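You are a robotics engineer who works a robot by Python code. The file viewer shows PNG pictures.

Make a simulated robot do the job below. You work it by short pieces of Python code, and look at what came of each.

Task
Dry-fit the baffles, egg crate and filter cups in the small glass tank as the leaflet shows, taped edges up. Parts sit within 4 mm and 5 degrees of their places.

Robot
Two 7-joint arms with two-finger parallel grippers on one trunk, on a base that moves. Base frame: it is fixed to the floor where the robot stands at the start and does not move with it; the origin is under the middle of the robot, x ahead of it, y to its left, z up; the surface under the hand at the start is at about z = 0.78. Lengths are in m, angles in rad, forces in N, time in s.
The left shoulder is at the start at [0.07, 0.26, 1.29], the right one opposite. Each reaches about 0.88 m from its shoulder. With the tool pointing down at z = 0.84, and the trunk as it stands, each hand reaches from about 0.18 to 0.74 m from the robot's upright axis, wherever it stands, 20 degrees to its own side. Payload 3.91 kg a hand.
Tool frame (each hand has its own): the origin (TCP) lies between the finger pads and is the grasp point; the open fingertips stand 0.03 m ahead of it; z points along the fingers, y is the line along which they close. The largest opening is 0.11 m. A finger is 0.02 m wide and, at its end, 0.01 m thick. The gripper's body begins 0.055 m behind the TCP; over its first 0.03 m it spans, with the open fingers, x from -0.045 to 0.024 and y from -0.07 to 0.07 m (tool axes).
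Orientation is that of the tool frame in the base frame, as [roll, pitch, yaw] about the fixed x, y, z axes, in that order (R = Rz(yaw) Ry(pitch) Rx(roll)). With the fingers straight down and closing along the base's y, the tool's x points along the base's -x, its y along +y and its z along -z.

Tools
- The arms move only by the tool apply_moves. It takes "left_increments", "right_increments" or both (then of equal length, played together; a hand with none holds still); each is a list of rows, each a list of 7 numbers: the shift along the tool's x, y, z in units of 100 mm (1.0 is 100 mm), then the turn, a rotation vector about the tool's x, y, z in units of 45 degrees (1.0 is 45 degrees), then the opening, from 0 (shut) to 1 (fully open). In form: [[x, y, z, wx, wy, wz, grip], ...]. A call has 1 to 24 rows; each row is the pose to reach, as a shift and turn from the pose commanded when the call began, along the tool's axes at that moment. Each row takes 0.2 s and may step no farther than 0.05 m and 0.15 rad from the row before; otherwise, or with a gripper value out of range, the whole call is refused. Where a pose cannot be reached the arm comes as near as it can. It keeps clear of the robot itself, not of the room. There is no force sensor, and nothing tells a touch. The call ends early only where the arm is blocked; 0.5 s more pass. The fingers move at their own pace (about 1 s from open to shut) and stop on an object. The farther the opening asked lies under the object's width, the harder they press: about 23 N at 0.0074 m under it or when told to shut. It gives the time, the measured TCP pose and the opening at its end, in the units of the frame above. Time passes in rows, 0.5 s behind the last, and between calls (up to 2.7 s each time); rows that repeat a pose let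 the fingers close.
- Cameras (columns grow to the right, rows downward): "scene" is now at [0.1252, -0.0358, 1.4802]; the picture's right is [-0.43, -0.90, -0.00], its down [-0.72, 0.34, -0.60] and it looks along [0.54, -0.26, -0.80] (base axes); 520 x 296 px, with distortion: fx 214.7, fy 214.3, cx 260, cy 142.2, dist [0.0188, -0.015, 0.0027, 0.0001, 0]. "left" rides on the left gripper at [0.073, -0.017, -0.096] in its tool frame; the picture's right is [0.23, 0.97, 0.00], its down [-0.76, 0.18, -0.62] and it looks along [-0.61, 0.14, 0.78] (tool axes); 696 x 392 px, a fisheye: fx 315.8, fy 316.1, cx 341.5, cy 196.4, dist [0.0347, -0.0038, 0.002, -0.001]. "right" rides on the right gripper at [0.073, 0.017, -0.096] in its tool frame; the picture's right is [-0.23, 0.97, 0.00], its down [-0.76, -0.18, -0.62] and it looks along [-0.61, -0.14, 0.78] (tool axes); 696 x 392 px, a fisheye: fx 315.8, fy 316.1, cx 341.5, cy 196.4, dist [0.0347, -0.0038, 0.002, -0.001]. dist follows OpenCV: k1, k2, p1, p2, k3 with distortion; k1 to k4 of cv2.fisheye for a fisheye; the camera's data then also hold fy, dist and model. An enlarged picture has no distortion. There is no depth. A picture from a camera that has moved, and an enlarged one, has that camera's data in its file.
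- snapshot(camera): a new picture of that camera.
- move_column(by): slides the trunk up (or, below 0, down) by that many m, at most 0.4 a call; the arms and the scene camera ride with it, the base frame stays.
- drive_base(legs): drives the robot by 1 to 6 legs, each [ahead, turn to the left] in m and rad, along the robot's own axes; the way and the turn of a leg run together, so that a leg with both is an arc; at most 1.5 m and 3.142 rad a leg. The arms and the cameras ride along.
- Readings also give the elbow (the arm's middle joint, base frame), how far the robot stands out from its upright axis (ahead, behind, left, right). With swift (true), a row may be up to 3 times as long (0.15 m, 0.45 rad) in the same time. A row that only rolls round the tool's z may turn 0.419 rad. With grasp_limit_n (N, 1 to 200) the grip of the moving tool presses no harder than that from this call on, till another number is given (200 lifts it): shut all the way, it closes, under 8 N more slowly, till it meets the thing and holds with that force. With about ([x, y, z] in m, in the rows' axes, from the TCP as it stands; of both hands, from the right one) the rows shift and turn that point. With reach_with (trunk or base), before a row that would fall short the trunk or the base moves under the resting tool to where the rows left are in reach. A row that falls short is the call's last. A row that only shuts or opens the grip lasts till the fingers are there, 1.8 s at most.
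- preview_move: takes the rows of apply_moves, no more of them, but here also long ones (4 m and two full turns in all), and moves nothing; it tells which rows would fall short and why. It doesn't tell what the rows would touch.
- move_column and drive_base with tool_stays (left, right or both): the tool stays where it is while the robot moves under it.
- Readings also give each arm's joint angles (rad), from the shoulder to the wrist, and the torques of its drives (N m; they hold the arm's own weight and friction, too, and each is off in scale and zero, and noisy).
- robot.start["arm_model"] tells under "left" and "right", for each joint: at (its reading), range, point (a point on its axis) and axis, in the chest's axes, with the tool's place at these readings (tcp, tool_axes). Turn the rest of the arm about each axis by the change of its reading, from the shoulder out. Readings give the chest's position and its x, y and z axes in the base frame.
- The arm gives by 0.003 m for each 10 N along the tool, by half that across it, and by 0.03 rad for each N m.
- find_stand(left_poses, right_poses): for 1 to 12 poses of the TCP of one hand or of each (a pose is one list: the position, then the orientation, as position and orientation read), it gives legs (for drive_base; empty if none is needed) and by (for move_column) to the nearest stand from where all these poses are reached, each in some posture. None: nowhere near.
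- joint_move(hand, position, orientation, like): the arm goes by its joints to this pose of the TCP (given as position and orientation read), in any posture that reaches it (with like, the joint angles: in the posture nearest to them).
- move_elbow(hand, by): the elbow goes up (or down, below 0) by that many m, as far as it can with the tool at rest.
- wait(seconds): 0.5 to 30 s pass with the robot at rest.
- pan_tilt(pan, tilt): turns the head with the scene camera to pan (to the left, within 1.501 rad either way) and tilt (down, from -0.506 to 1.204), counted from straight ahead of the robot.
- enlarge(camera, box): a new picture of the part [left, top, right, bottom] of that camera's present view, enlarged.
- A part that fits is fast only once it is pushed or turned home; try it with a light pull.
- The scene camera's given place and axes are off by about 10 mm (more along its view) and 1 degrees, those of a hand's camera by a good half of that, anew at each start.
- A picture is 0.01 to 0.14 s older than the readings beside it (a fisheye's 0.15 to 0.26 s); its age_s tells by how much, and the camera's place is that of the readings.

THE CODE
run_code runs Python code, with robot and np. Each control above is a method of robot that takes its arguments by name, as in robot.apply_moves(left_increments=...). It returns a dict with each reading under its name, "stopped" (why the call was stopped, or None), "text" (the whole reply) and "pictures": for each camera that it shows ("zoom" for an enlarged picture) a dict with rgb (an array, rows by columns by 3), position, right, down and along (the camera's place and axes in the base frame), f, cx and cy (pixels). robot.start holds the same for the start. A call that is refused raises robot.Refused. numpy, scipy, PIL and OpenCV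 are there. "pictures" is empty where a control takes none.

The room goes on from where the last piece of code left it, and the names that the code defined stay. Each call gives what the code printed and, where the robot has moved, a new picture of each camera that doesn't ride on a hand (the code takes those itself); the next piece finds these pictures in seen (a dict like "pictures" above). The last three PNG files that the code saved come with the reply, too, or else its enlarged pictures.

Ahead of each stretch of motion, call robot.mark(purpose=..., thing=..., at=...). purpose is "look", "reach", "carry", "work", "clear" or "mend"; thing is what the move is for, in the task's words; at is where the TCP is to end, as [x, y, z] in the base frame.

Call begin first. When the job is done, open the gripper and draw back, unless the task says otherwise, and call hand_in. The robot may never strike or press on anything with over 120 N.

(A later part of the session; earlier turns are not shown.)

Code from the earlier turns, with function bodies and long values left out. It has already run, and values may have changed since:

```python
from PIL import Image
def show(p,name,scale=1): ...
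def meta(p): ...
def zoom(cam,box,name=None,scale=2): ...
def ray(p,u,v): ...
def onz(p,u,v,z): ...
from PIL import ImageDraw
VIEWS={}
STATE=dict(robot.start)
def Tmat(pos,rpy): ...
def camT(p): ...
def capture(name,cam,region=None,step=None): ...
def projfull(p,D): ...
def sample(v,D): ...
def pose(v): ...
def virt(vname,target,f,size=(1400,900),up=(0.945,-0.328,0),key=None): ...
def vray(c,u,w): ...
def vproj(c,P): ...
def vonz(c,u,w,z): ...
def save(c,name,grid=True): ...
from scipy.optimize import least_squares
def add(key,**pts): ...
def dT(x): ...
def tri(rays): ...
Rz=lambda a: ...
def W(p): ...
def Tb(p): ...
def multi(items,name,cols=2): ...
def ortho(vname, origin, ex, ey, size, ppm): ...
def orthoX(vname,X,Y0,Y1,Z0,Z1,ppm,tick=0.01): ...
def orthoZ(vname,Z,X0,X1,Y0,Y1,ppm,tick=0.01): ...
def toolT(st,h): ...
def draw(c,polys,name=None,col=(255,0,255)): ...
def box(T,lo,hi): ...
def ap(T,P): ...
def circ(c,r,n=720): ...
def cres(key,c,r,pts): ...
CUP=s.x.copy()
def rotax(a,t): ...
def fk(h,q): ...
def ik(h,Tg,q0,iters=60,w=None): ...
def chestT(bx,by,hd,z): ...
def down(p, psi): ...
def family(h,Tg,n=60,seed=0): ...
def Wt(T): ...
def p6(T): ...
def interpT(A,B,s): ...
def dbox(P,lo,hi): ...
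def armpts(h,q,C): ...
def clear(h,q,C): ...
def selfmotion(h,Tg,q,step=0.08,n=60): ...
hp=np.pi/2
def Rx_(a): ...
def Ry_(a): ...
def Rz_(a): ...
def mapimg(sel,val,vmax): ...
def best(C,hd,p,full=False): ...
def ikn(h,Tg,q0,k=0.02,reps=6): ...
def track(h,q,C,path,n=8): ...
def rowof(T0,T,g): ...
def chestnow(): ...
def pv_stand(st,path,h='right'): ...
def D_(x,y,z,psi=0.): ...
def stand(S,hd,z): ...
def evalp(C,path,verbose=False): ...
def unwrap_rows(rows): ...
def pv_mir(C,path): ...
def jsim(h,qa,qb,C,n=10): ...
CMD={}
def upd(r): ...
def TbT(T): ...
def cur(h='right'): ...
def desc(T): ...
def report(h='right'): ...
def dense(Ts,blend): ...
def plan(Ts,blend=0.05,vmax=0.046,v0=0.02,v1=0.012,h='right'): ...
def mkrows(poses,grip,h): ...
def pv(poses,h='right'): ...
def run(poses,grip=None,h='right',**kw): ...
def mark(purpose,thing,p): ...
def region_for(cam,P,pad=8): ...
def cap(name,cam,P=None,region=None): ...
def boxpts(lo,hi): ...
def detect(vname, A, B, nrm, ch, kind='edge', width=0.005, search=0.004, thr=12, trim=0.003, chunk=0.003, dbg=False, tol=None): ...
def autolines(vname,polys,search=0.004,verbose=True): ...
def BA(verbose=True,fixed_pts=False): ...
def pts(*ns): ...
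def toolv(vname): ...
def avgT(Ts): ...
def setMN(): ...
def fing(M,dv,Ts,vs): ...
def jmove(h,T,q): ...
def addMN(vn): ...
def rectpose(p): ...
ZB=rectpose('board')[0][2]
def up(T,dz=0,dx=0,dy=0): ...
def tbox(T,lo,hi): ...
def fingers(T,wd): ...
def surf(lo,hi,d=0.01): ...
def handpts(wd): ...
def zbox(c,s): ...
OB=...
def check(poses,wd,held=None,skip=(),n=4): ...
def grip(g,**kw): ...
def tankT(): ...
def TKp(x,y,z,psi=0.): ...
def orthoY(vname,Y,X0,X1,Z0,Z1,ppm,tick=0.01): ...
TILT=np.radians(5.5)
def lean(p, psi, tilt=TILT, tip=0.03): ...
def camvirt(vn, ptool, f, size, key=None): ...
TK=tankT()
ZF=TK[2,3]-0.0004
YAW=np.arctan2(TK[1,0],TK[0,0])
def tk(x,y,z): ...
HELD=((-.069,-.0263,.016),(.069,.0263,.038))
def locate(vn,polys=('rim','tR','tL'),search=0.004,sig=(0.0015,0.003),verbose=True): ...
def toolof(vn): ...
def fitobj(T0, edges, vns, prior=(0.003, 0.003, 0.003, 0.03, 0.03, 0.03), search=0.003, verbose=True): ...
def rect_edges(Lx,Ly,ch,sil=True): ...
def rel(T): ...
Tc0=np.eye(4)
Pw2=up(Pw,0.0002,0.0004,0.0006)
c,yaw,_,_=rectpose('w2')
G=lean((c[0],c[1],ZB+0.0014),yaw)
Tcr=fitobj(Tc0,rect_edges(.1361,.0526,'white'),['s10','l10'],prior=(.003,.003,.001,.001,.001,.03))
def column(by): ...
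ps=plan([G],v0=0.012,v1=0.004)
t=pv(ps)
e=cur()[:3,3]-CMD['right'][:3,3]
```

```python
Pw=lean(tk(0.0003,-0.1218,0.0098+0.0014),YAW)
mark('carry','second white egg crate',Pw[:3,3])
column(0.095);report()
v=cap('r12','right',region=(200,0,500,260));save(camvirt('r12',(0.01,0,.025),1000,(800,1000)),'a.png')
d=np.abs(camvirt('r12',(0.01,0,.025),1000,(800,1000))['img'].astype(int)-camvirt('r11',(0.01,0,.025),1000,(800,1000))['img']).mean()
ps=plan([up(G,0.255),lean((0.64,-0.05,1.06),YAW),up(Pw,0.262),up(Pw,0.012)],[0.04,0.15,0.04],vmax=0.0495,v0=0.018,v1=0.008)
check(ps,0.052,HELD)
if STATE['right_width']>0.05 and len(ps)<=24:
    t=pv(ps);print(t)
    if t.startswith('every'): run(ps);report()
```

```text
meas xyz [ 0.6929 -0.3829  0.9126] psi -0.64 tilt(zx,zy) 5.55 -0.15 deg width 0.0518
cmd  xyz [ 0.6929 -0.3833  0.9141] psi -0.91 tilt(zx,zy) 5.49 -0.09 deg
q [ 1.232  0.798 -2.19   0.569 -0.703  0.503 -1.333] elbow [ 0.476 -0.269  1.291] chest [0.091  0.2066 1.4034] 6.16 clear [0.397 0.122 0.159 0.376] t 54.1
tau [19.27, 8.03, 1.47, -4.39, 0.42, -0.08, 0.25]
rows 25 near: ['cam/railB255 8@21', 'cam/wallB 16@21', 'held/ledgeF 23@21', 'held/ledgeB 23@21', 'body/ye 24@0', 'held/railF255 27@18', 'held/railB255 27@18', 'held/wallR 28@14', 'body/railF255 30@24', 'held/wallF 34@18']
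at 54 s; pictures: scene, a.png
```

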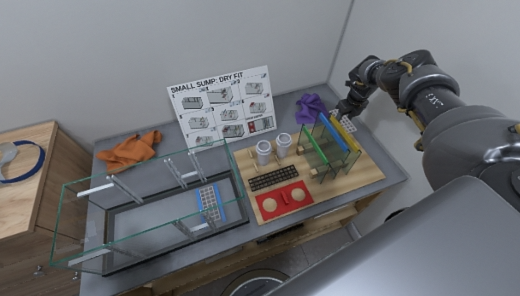

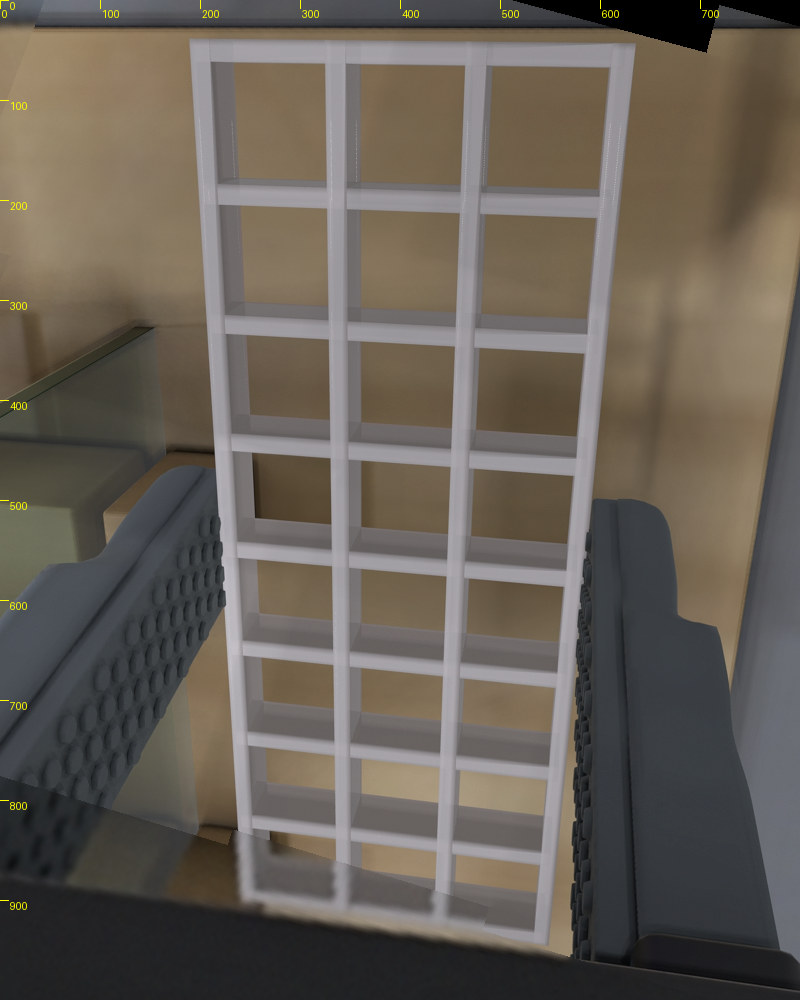

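```python
ps=plan([up(G,0.255),lean((0.64,-0.05,1.06),YAW),up(Pw,0.262),up(Pw,0.035)],[0.04,0.15,0.04],vmax=0.0495,v0=0.018,v1=0.009)
check(ps,0.052,HELD)
if len(ps)<=24:
    t=pv(ps);print(t)
    if t.startswith('every'):
        run(ps);report()
        v=cap('l13','left',boxpts((.46,.14,.79),(.68,.4,1.02)));locate('l13')
        orthoY('l13',0.2812,0.44,0.70,0.76,1.0,4000).save('b.png')
```

```text
rows 24 near: ['cam/railB255 8@21', 'cam/wallB 16@20', 'held/ledgeF 23@21', 'held/ledgeB 23@21', 'body/ye 24@0', 'held/railF255 27@18', 'held/railB255 27@18', 'held/wallR 28@14', 'body/railF255 33@23', 'held/wallF 34@18']
every row is in reach
{"right joints allow a turn about the tool's z of": [4.712, -3.142]}
meas xyz [0.5632 0.2543 0.8639] psi -0.13 tilt(zx,zy) 5.43 -0.16 deg width 0.0518
cmd  xyz [0.5654 0.2547 0.8665] psi -0.20 tilt(zx,zy) 5.49 -0.02 deg
q [ 1.232 -0.124 -2.135  1.187 -0.965 -0.223 -0.093] elbow [0.525 0.064 1.264] chest [0.0915 0.2066 1.4031] 6.15 clear [0.04  0.446 0.159 0.277] t 59.8
tau [20.17, -3.21, 4.27, -0.36, 0.32, -0.21, 0.28]
l13 8 lines; dv [-0.2  0.6  0.1  0.1 -0.2  0.6] max res 0.6
at 60 s; pictures: scene, b.png
```

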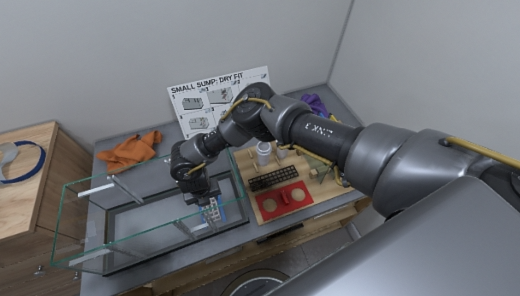

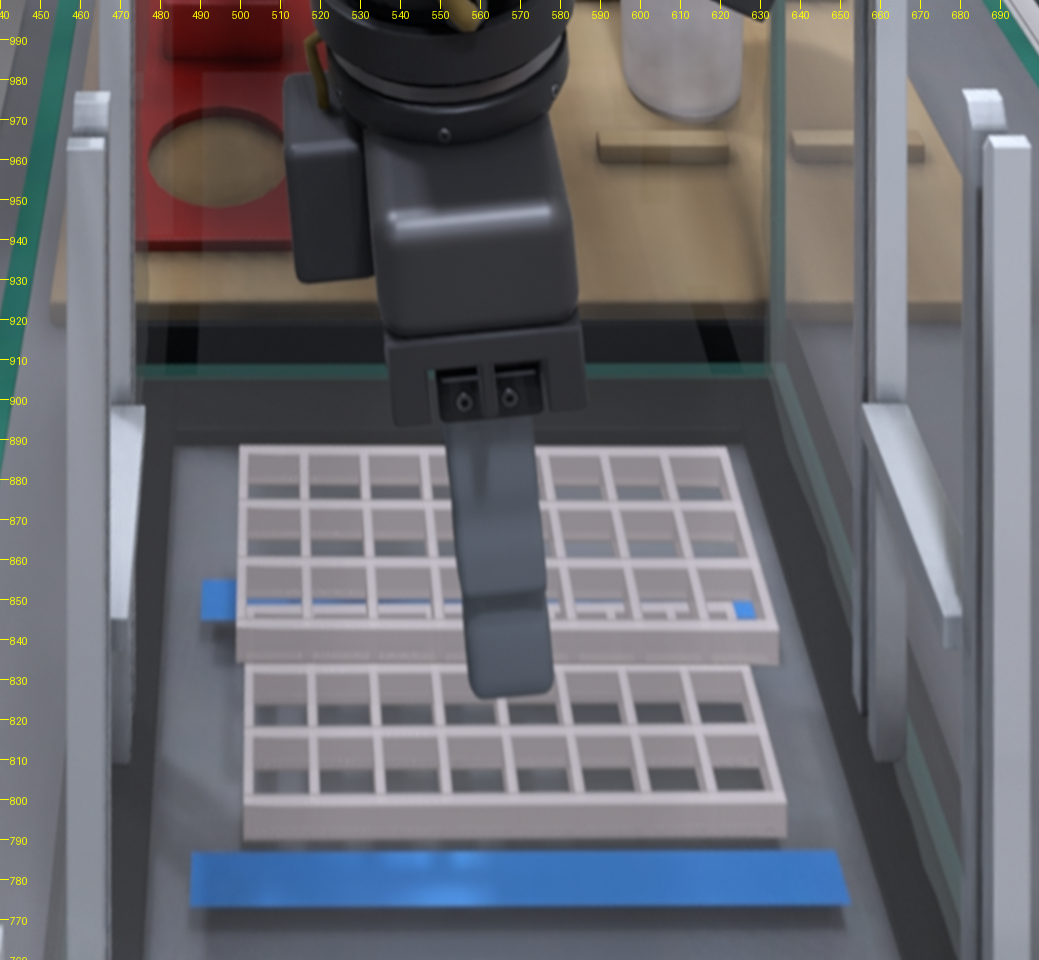

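```python
ps=plan([up(Pw,0,0.0003,0.0002)],v0=0.01,v1=0.002);print(len(ps));run(ps);report()
v=cap('l14','left',boxpts((.46,.14,.79),(.68,.4,1.02)));locate('l14')
v=cap('r14','right',region=(150,0,560,280))
orthoY('l14',0.2812,0.44,0.70,0.76,0.9,5000).save('b.png')
orthoZ('r14',ZF+0.0196,0.47,0.66,0.2,0.31,5000).save('a.png')
```

```text
4
{"right joints allow a turn about the tool's z of": [5.061, -3.142]}
meas xyz [0.5641 0.2556 0.8316] psi -0.13 tilt(zx,zy) 5.43 -0.05 deg width 0.0518
cmd  xyz [0.5657 0.2549 0.8315] psi -0.20 tilt(zx,zy) 5.49 -0.02 deg
q [ 1.157 -0.143 -2.143  1.061 -0.923 -0.223 -0.178] elbow [0.508 0.071 1.237] chest [0.0906 0.2072 1.4008] 6.16 clear [0.038 0.446 0.159 0.258] t 61.1
tau [19.72, -3.48, 3.48, -0.37, 0.29, -0.26, 0.28]
l14 9 lines; dv [-0.2  0.6 -0.1 -0.1 -0.1  0.8] max res 0.6
at 61 s; pictures: scene, b.png, a.png
```

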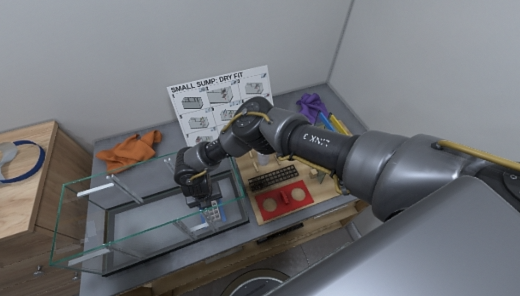

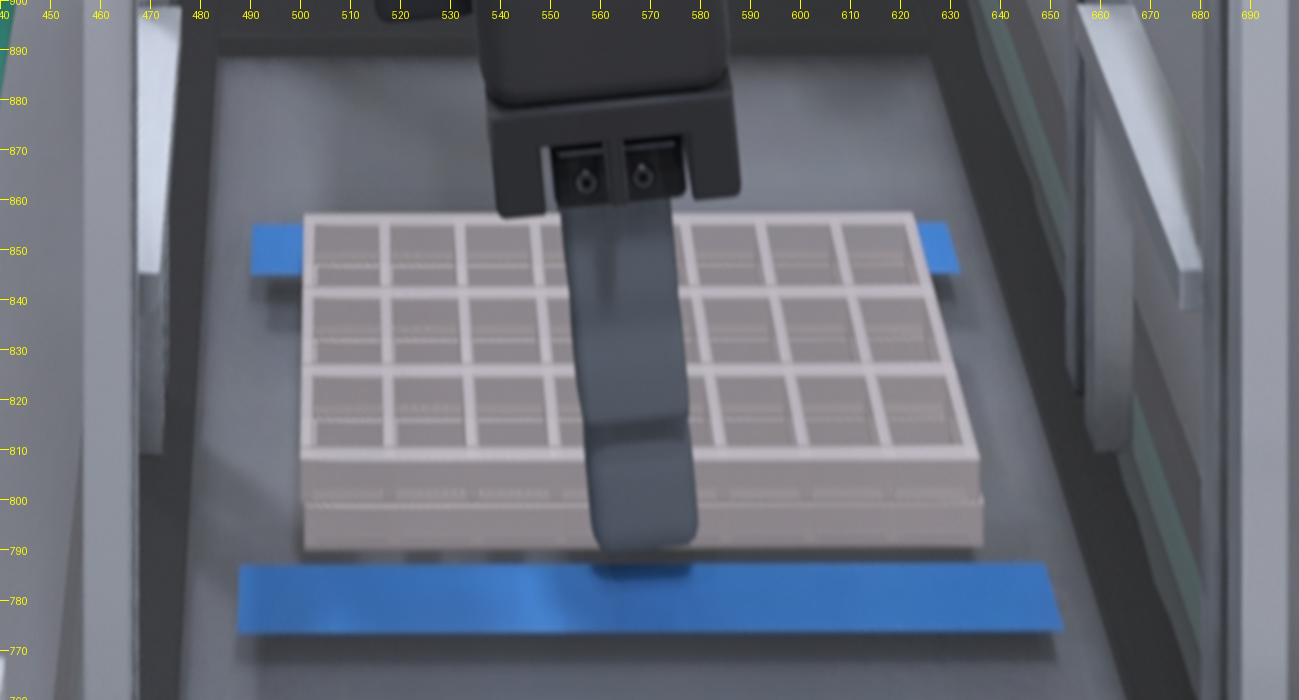

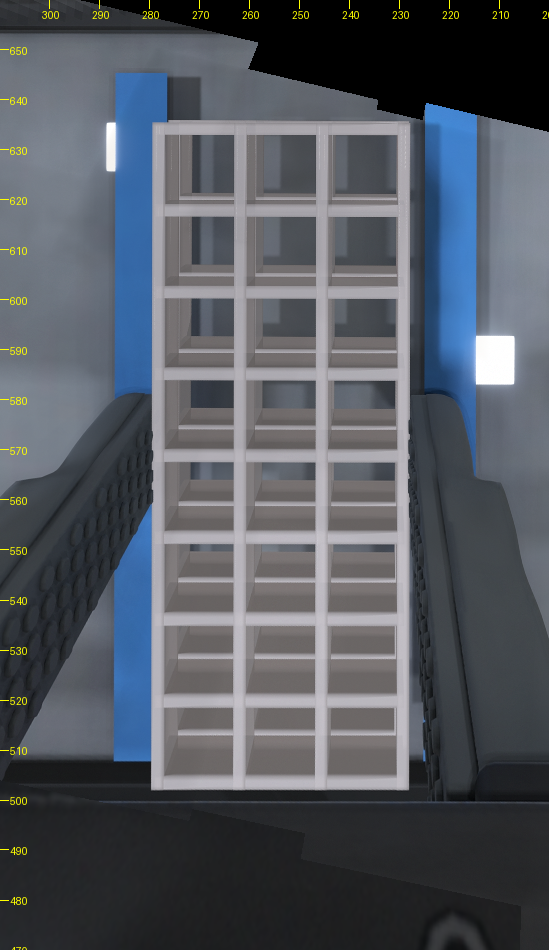

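```python
def orthoT(vname,origin,ex,ey,size,ppm,T=None):
    T=TK if T is None else T
    return ortho(vname,ap(T,origin),T[:3,:3]@np.array(ex,float),T[:3,:3]@np.array(ey,float),size,ppm)
def ticks(img,u0,du,v0,dv,ppm,tick):
    im=Image.fromarray(img);d=ImageDraw.Draw(im)
    a,b=sorted([u0,u0+du*im.width/ppm])
    for y in np.arange(np.ceil(a/tick)*tick,b,tick):
        u=(y-u0)/du*ppm;d.line([u,0,u,8],fill=(255,255,0));d.text((u-8,9),'%d'%round(y*1000),fill=(255,255,0))
    a,b=sorted([v0,v0+dv*im.height/ppm])
    for z in np.arange(np.ceil(a/tick)*tick,b,tick):
        u=(z-v0)/dv*ppm;d.line([0,u,8,u],fill=(255,255,0));d.text((10,u-5),'%d'%round(z*1000),fill=(255,255,0))
    return im
def tX(vn,x,y0,y1,z0,z1,ppm,tick=0.01): return ticks(orthoT(vn,(x,y1,z1),(0,-1,0),(0,0,-1),(int((y1-y0)*ppm),int((z1-z0)*ppm)),ppm),y1,-1,z1,-1,ppm,tick)
def tY(vn,y,x0,x1,z0,z1,ppm,tick=0.01): return ticks(orthoT(vn,(x0,y,z1),(1,0,0),(0,0,-1),(int((x1-x0)*ppm),int((z1-z0)*ppm)),ppm),x0,1,z1,-1,ppm,tick)
def tZ(vn,z,x0,x1,y0,y1,ppm,tick=0.01): return ticks(orthoT(vn,(x1,y1,z),(0,-1,0),(-1,0,0),(int((y1-y0)*ppm),int((x1-x0)*ppm)),ppm),y1,-1,x1,-1,ppm,tick)
def stack(ims,name,vert=True):
    w=max(i.width for i in ims) if vert else sum(i.width for i in ims);h=sum(i.height for i in ims) if vert else max(i.height for i in ims)
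    o=Image.new('RGB',(w,h));p=0
    for i in ims: o.paste(i,(0,p) if vert else (p,0));p+=i.height if vert else i.width
    o.save(name)
stack([tX('s1',0.097,-0.145,-0.025,0.195,0.225,12000,0.005),tX('s1',0.097,0.105,0.225,0.165,0.225,12000,0.005)],'a.png')
stack([tX('s1',0.093,-0.145,-0.025,0.08,0.11,12000,0.005),tX('l1',0.093,0.12,0.24,0.16,0.19,12000,0.005),tZ('s1',0.2138,-0.112,-0.09,-0.145,-0.025,12000,0.005),tZ('l2',0.2138,-0.112,-0.09,0.07,0.19,12000,0.005)],'b.png')
def f(x):
    c1,c2=x[0:2],x[2:4];zt,rt,zf,rf,rb=x[4:];zb=ZB
    return np.array(cres('s0cup',[*c1,zt],rt,[(180,232),(450,230),(318,132),(312,332)])+cres('s0cup',[*c2,zt],rt,[(635,176),(904,182),(770,83),(768,278)])+cres('l0cup',[*c2,zt],rt,[(620,78),(924,88),(775,199)])+cres('l0cup',[*c1,zt],rt,[(468,275)])
     +cres('s0cup',[*c1,zf],rf,[(153,290),(481,285),(315,409)])+cres('s0cup',[*c2,zf],rf,[(603,235),(927,240),(767,354)])+cres('l0cup',[*c2,zf],rf,[(584,142),(948,150),(768,286)])
     +cres('s0cup',[*c1,zb],rb,[(328,683),(222,600),(440,595)])+cres('s0cup',[*c2,zb],rb,[(742,631)])+cres('l0cup',[*c2,zb],rb,[(735,563)])+cres('l0cup',[*c1,zb],rb,[(338,752)]))
s=least_squares(f,CUP,x_scale=0.001);CUP=s.x;print(CUP)
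T8=TbT(toolT(VIEWS['s8']['state'],'right'))
ticks(orthoT('s8',(-.025,-.08,-.13),(0,1,0),(0,0,1),(1280,800),8000,T8),-.08,1,-.13,1,8000,0.01).save('c.png')
```

```text
[ 0.6772 -0.0044  0.6836 -0.0954  0.9059  0.0267  0.89    0.0327  0.0234]
at 61 s; pictures: a.png, b.png, c.png
```

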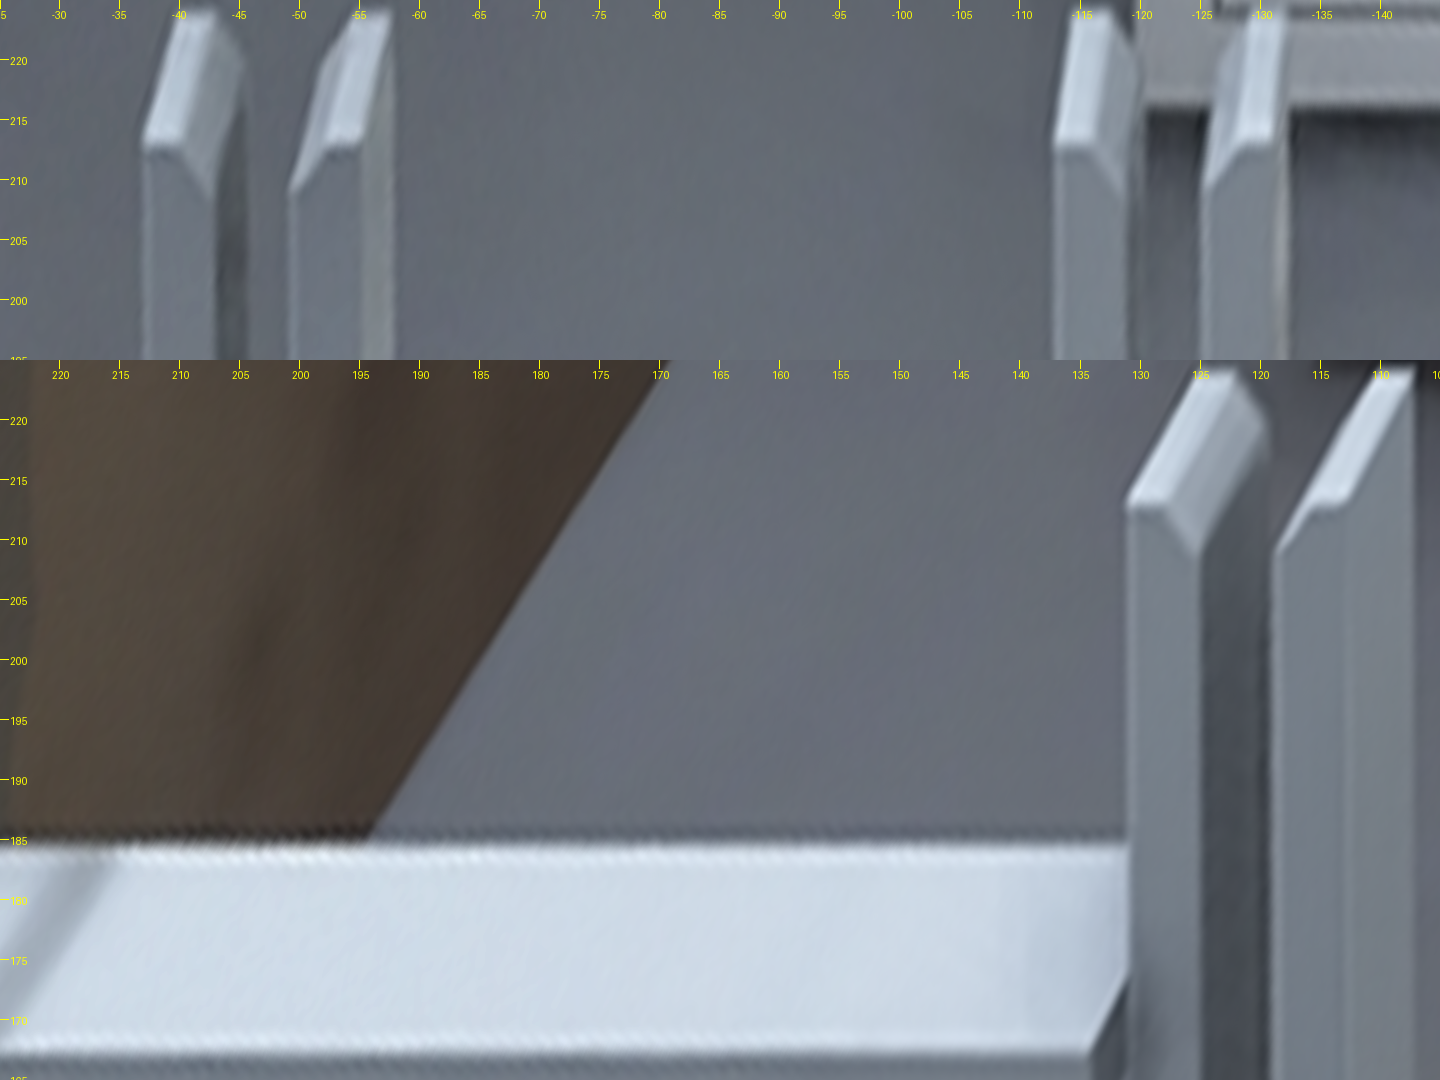

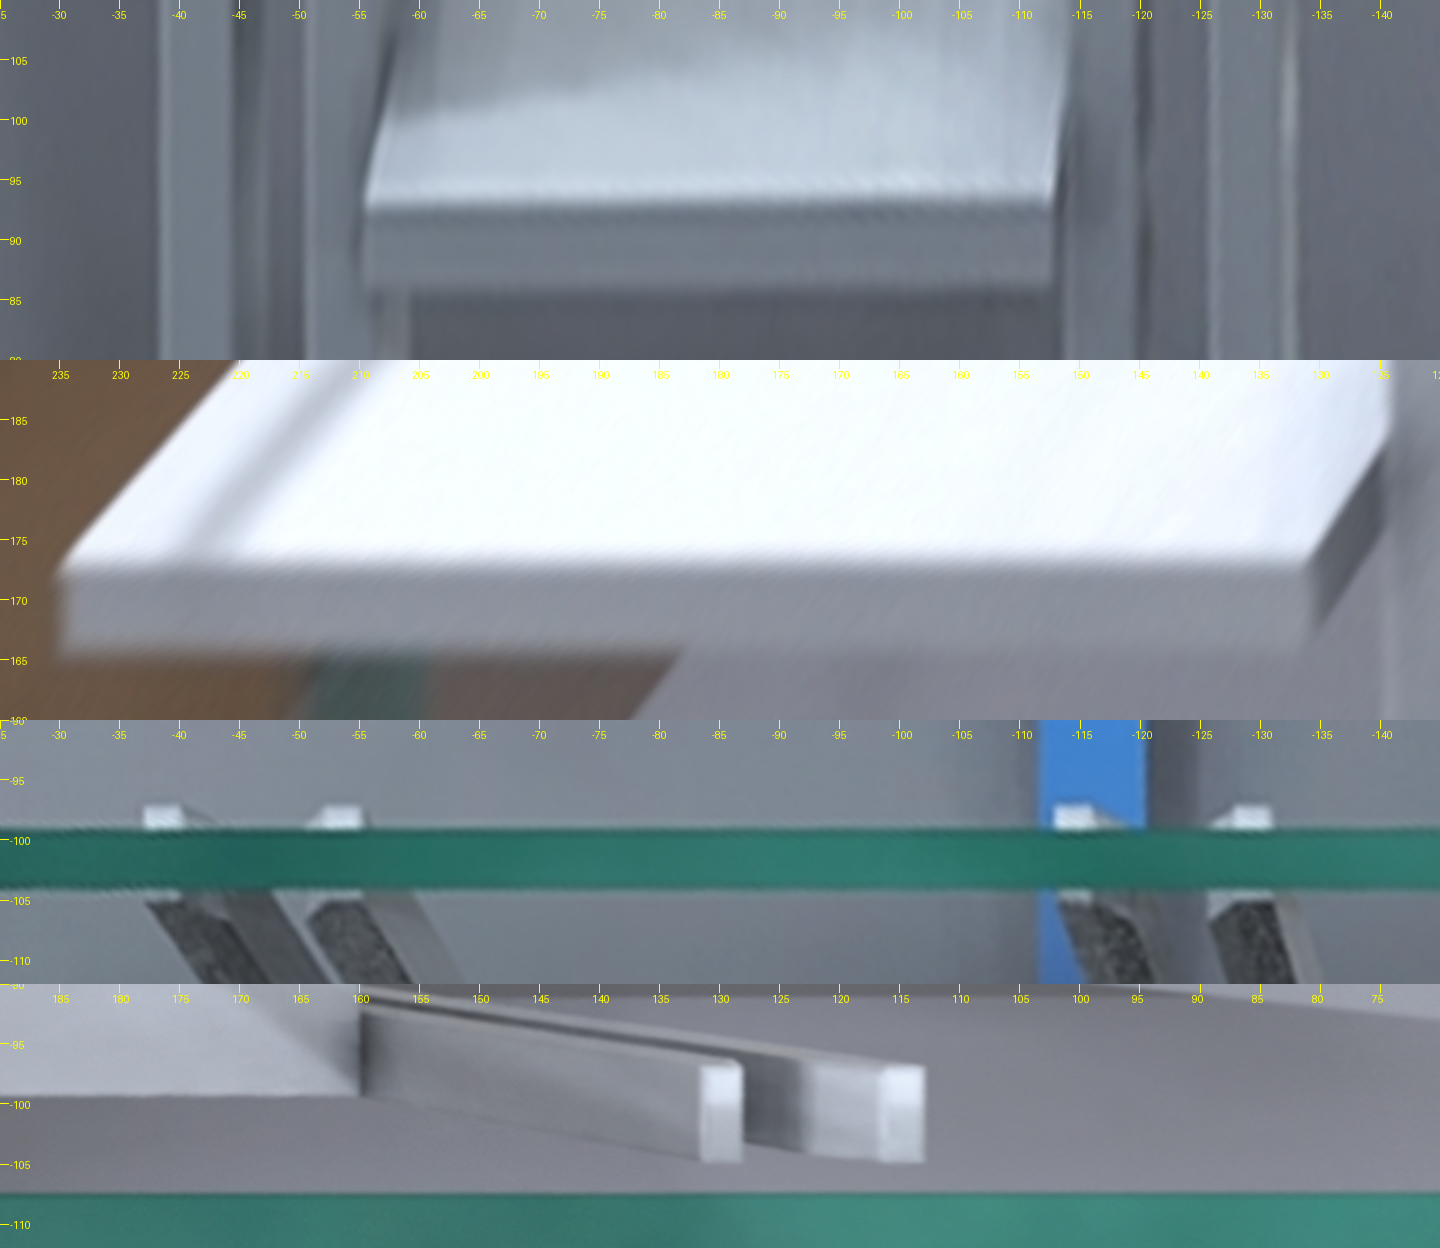

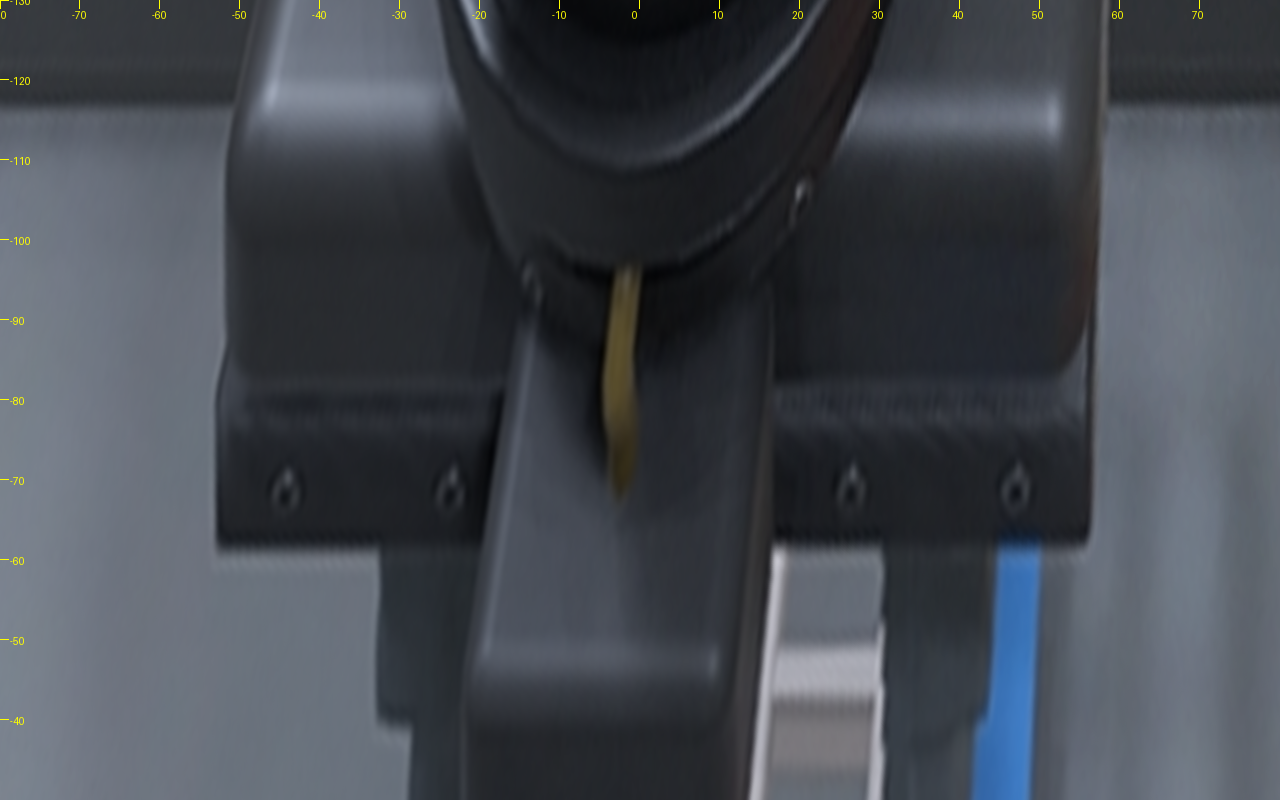

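```python
mark('clear','second white egg crate',up(Pw,0.26)[:3,3]);grip(0.066/0.11)
c,yaw,_,_=rectpose('blk');print(c,np.degrees(yaw))
G=lean((c[0]-0.0007,c[1],0.7950),yaw-hp);print(desc(G))
OB['cup1']=((.6445,-.037,.78),(.71,.028,.906));OB['cup2']=((.651,-.128,.78),(.716,-.063,.906));OB['handle']=((.4625,-.024,.78),(.5125,-.011,.818))
ps=plan([up(Pw,0.265),lean((0.575,0.11,1.06),np.radians(-45)),up(G,0.245),G],[0.035,0.1,0.05],vmax=0.0495,v0=0.018,v1=0.005)
check(ps,0.066)
if len(ps)<=24:
    t=pv(ps);print(t)
    if t.startswith('every'):
        mark('reach','black egg crate',G[:3,3]);run(ps);report()
```

```text
{"right joints allow a turn about the tool's z of": [5.061, -3.142]}
width 0.0658
[ 0.5833 -0.0129  0.8045] -0.20786181278426255
xyz [ 0.5826 -0.0101  0.8249] psi -90.21 tilt(zx,zy) -0.02 -5.49 deg
rows 24 near: ['body/cup1 4@22', 'cam/railB255 8@0', 'fing/cup1 12@21', 'cam/wallB 16@0', 'fing/handle 21@23', 'body/railF255 30@0', 'body/cup2 35@21']
every row is in reach
{"right joints allow a turn about the tool's z of": [2.269, -4.189]}
meas xyz [ 0.5818 -0.0102  0.8231] psi -90.31 tilt(zx,zy) -0.06 -5.55 deg width 0.0658
cmd  xyz [ 0.5826 -0.0101  0.8249] psi -90.21 tilt(zx,zy) -0.02 -5.49 deg
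q [ 1.196  0.415 -2.162  1.37  -0.869 -0.246  1.112] elbow [ 0.525 -0.138  1.258] chest [0.0915 0.2055 1.4038] 6.15 clear [0.083 0.351 0.159 0.404] t 67.0
tau [19.19, 1.59, 3.51, 0.17, 0.31, -0.13, 0.24]
at 67 s; pictures: scene
```

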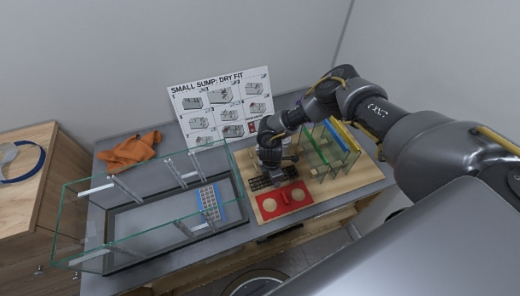

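```python
v=cap('r15','right',region=(150,0,560,280));addMN('r15');v=cap('s15','scene',boxpts((.43,-.13,.79),(.72,.45,1.02)));v=cap('l15','left',boxpts((.46,-.1,.79),(.72,.4,1.02)))
locate('s15',('rim','tR','tL','red'));locate('l15',('rim','tR','tL','red'))
Tc0[:3,3]=tk(0,-.122,0.0184)
Tcr=fitobj(Tc0,rect_edges(.1361,.0526,'white'),['s15','l15'],prior=(.003,.003,.001,.001,.001,.03));print(rel(Tcr))
save(camvirt('r15',(0.01,0,.025),900,(900,1000)),'a.png')
cupl=[W(circ([*CUP[2*i:2*i+2],CUP[4]],CUP[5],60)) for i in(0,1)]
draw(virt('s15',W((0.6,0.08,0.84)),2800,(1500,900)),cupl,'b.png')
draw(virt('l15',W((0.62,0.0,0.87)),5000,(1000,900),up=(0,0,1)),cupl,'c.png');
```

```text
s15 13 lines; dv [ 0.2  0.2  0.2  0.1 -0.   0.5] max res 0.5
l15 11 lines; dv [-0.1  0.9  0.1  0.5  0.   1. ] max res 0.7
fit [('s15', 0, 15, [0.2, -0.2]), ('s15', 2, 35, [-0.3, 0.3]), ('l15', 0, 11, [-0.1, -0.5]), ('l15', 1, 12, [0.3, 0.2]), ('l15', 3, 43, [0.1, -0.2])]
 d [-0.3 -0.1 -0.8 -0.   0.1 -0.4] sd [0.1 0.2 0.3 1.  1.  3.1]
tank xyz mm [  -0.3 -122.1   17.2] rpy deg [-0.    0.01 -0.02]
at 67 s; pictures: a.png, b.png, c.png
```

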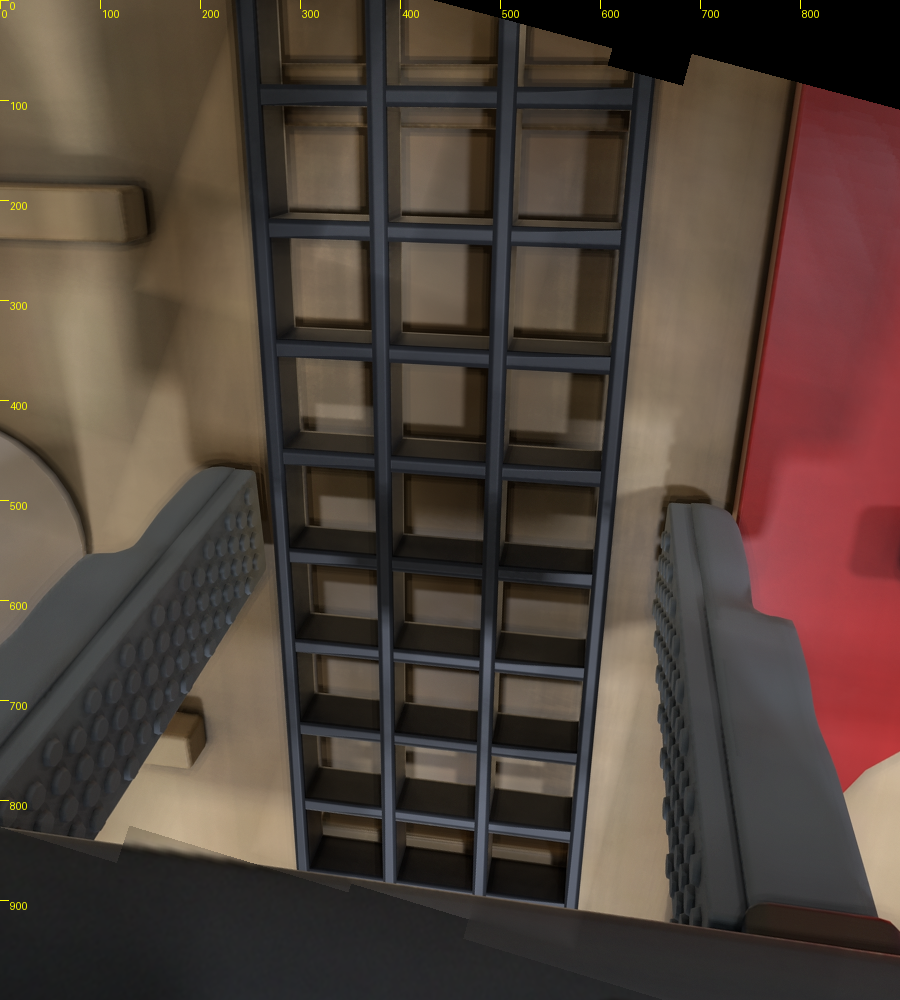

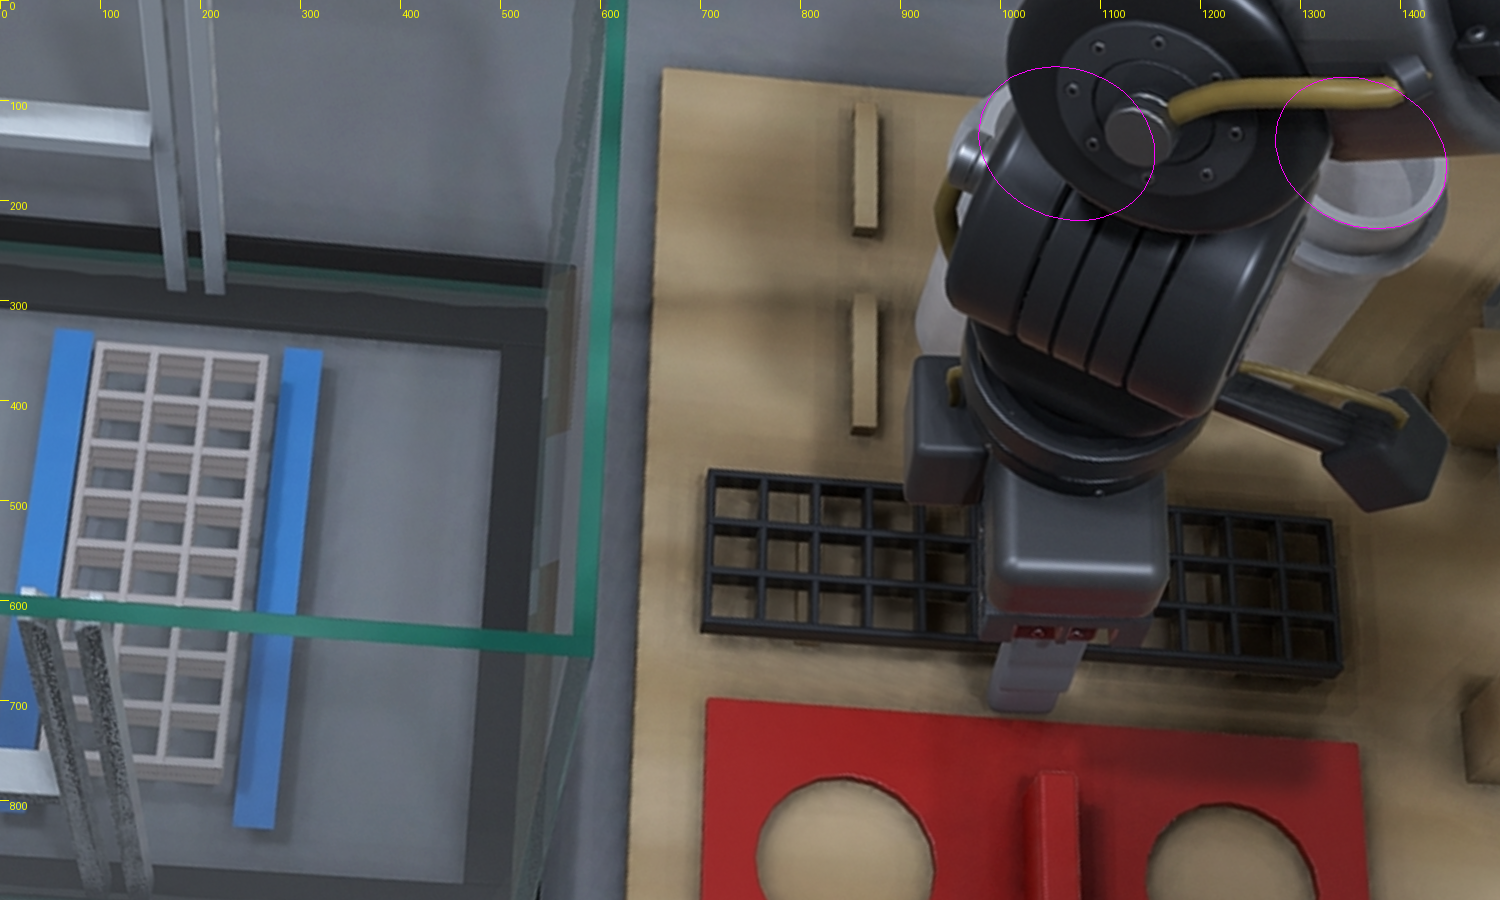

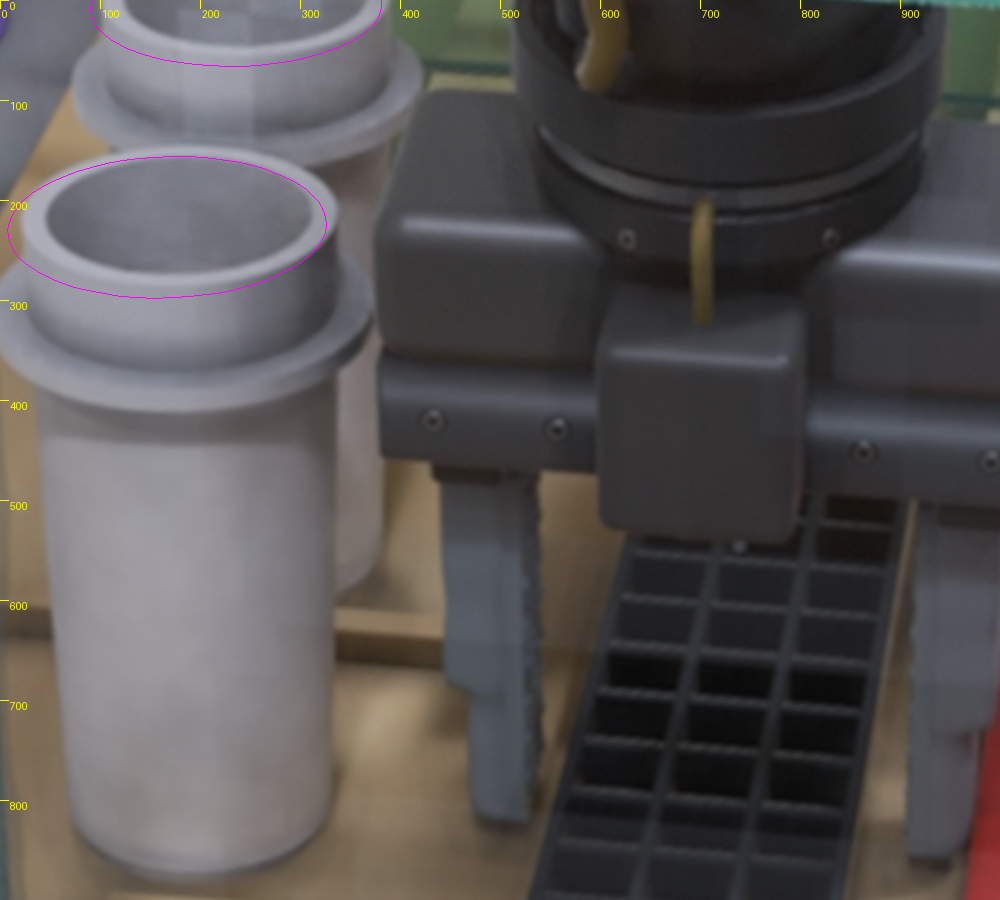

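```python
grip(0.0,grasp_limit_n=12)
v=cap('r16','right',region=(200,0,500,260))
Pb=lean(tk(0,-0.084,0.0937+0.0005),YAW)
mark('carry','black egg crate',Pb[:3,3])
ps=plan([up(G,0.04,-0.005)],v0=0.008,v1=0.008);run(ps);report()
v=cap('r17','right',region=(200,0,500,260))
multi([camvirt('r16',(0.01,0,.025),900,(800,1000)),camvirt('r17',(0.01,0,.025),900,(800,1000))],'a.png')
HELDB=((-.1016,-.0265,.012),(.1016,.0265,.04))
Hb=up(Pb,0.147)
ps=plan([up(G,0.24,-0.01),lean((0.57,0.11,1.055),np.radians(-50)),up(Hb,0.025),Hb],[0.06,0.1,0.02],vmax=0.046,v0=0.015,v1=0.004)
def heldbox(lo,hi,tilt):
    return ap(np.linalg.inv(lean((0,0,0),0,tilt)),surf(lo,hi,0.006))
def check(poses,wd,held=None,skip=(),n=4):
    parts=handpts(wd)
    if held is not None: parts['held']=held if isinstance(held,np.ndarray) else surf(*held,0.006)
    seq=[CMD['right']]+list(poses);res={}
    for i in range(len(poses)):
        for s in np.linspace(0,1,n+1)[1:]:
            T=interpT(seq[i],seq[i+1],s)
            for pn,P in parts.items():
                Q=ap(T,P)
                for on,b in OB.items():
                    if on in skip and pn=='held': continue
                    d=dbox(Q,*b).min()
                    if d<res.get((pn,on),(0.035,0))[0]: res[(pn,on)]=(d,i)
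    print('rows',len(poses),'near:',['%s/%s %.0f@%d'%(*k,v[0]*1000,v[1]) for k,v in sorted(res.items(),key=lambda kv:kv[1][0])[:10]])
HELDB=heldbox((-.1016,-.0265,-.001),(.1016,.0265,.01),TILT)
check(ps,0.052,HELDB);print(pv(ps),desc(Hb))
```

```text
{"right joints allow a turn about the tool's z of": [2.269, -4.189]}
width 0.0518
{"right joints allow a turn about the tool's z of": [2.094, -4.363]}
meas xyz [ 0.5766 -0.0095  0.8646] psi -90.02 tilt(zx,zy) -0.09 -5.43 deg width 0.0519
cmd  xyz [ 0.5776 -0.0101  0.8649] psi -90.21 tilt(zx,zy) -0.02 -5.49 deg
q [ 1.283  0.461 -2.159  1.531 -0.937 -0.267  1.192] elbow [ 0.535 -0.154  1.288] chest [0.0903 0.206  1.4029] 6.16 clear [0.085 0.336 0.159 0.407] t 69.2
tau [20.03, 1.11, 4.43, 0.14, 0.16, -0.01, 0.24]
rows 19 near: ['held/wallF 12@18', 'held/wallB 12@18', 'body/cup1 18@0', 'held/wallR 19@6', 'fing/cup1 24@0', 'held/railB255 26@18', 'held/railF255 26@18', 'held/railF331 26@18', 'held/railB331 26@18', 'fing/wallR 32@9']
every row is in reach xyz [0.5652 0.2925 1.0615] psi -0.20 tilt(zx,zy) 5.49 -0.02 deg
at 69 s; pictures: scene, a.png
```

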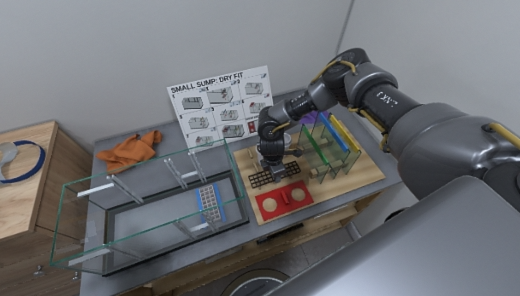

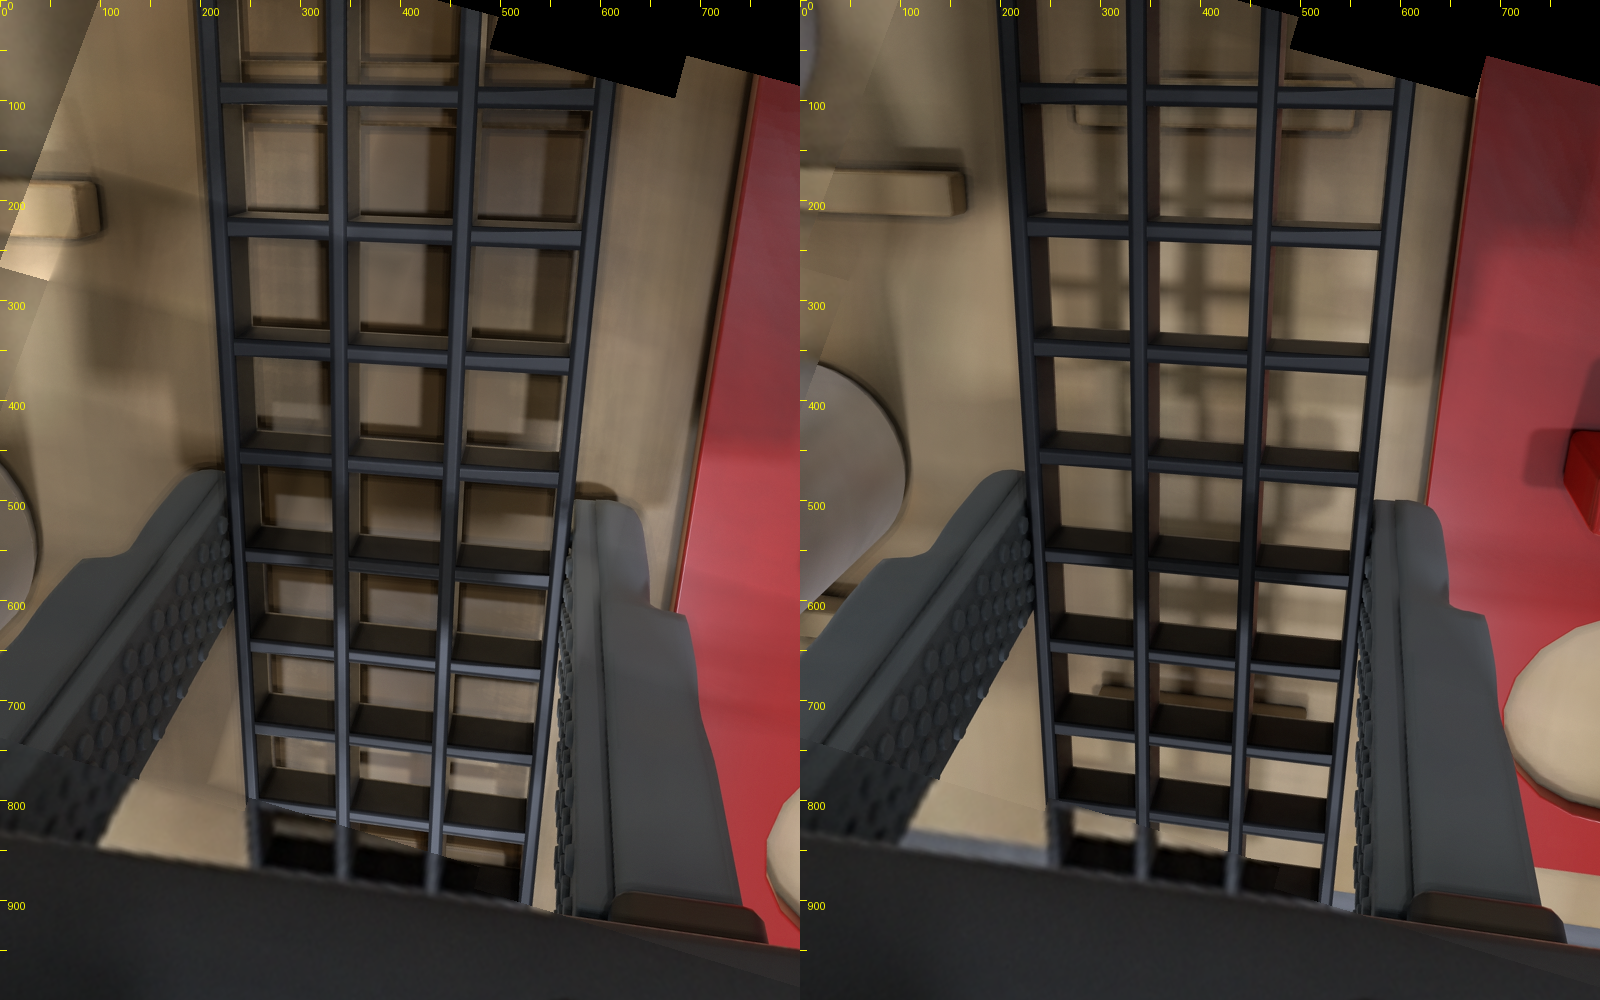

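```python
Hb=up(Pb,0.145)
ps=plan([up(G,0.265,-0.01),lean((0.57,0.11,1.065),np.radians(-50)),up(Hb,0.035),Hb],[0.05,0.1,0.025],vmax=0.046,v0=0.015,v1=0.002)
check(ps,0.052,HELDB);t=pv(ps);print(t)
if t.startswith('every'):
    run(ps);report()
    v=cap('r18','right',region=(150,0,560,280));v=cap('s18','scene',boxpts((.45,.14,.79),(.69,.5,1.04)));v=cap('l18','left',boxpts((.45,.14,.79),(.69,.5,1.04)))
    locate('s18');locate('l18');locate('r18')
    print('tool by camera',desc(toolof('r18')))
    zc=0.2286+0.010+0.0095
    stack([tZ('s18',zc,-.13,.13,-.14,-.03,4000),tZ('l18',zc,-.13,.13,-.14,-.03,4000),tZ('r18',zc,-.13,.13,-.14,-.03,4000)],'a.png',False)
    tY('l18',-0.0575,-.13,.13,.19,.29,6000).save('b.png')
```

```text
rows 20 near: ['held/wallF 10@19', 'held/wallB 10@19', 'body/cup1 18@0', 'fing/cup1 24@0', 'held/railB255 24@19', 'held/railF255 24@19', 'held/railF331 24@19', 'held/railB331 24@19', 'fing/handle 35@0']
every row is in reach
{"right joints allow a turn about the tool's z of": [2.793, -2.967]}
meas xyz [0.563  0.2916 1.0577] psi -0.07 tilt(zx,zy) 5.44 0.20 deg width 0.0519
cmd  xyz [0.5652 0.2925 1.0595] psi -0.20 tilt(zx,zy) 5.49 -0.02 deg
q [ 1.686 -0.166 -2.061  1.552 -1.082  0.03   0.258] elbow [0.544 0.083 1.434] chest [0.0915 0.206  1.4051] 6.15 clear [0.147 0.445 0.156 0.235] t 73.6
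tau [21.22, 2.45, 4.95, -1.41, 0.29, -0.33, 0.32]
s18 11 lines; dv [ 0.3  0.1  0.1  0.  -0.1  0.1] max res 0.5
l18 10 lines; dv [-0.   0.4 -0.2  0.1 -0.2  0.5] max res 0.4
r18 6 lines; dv [-0.7  1.  -1.1 -1.4 -0.2 -0.5] max res 0.7
tool by camera xyz [0.5653 0.2915 1.0608] psi -0.13 tilt(zx,zy) 5.29 0.34 deg
at 74 s; pictures: scene, a.png, b.png
```

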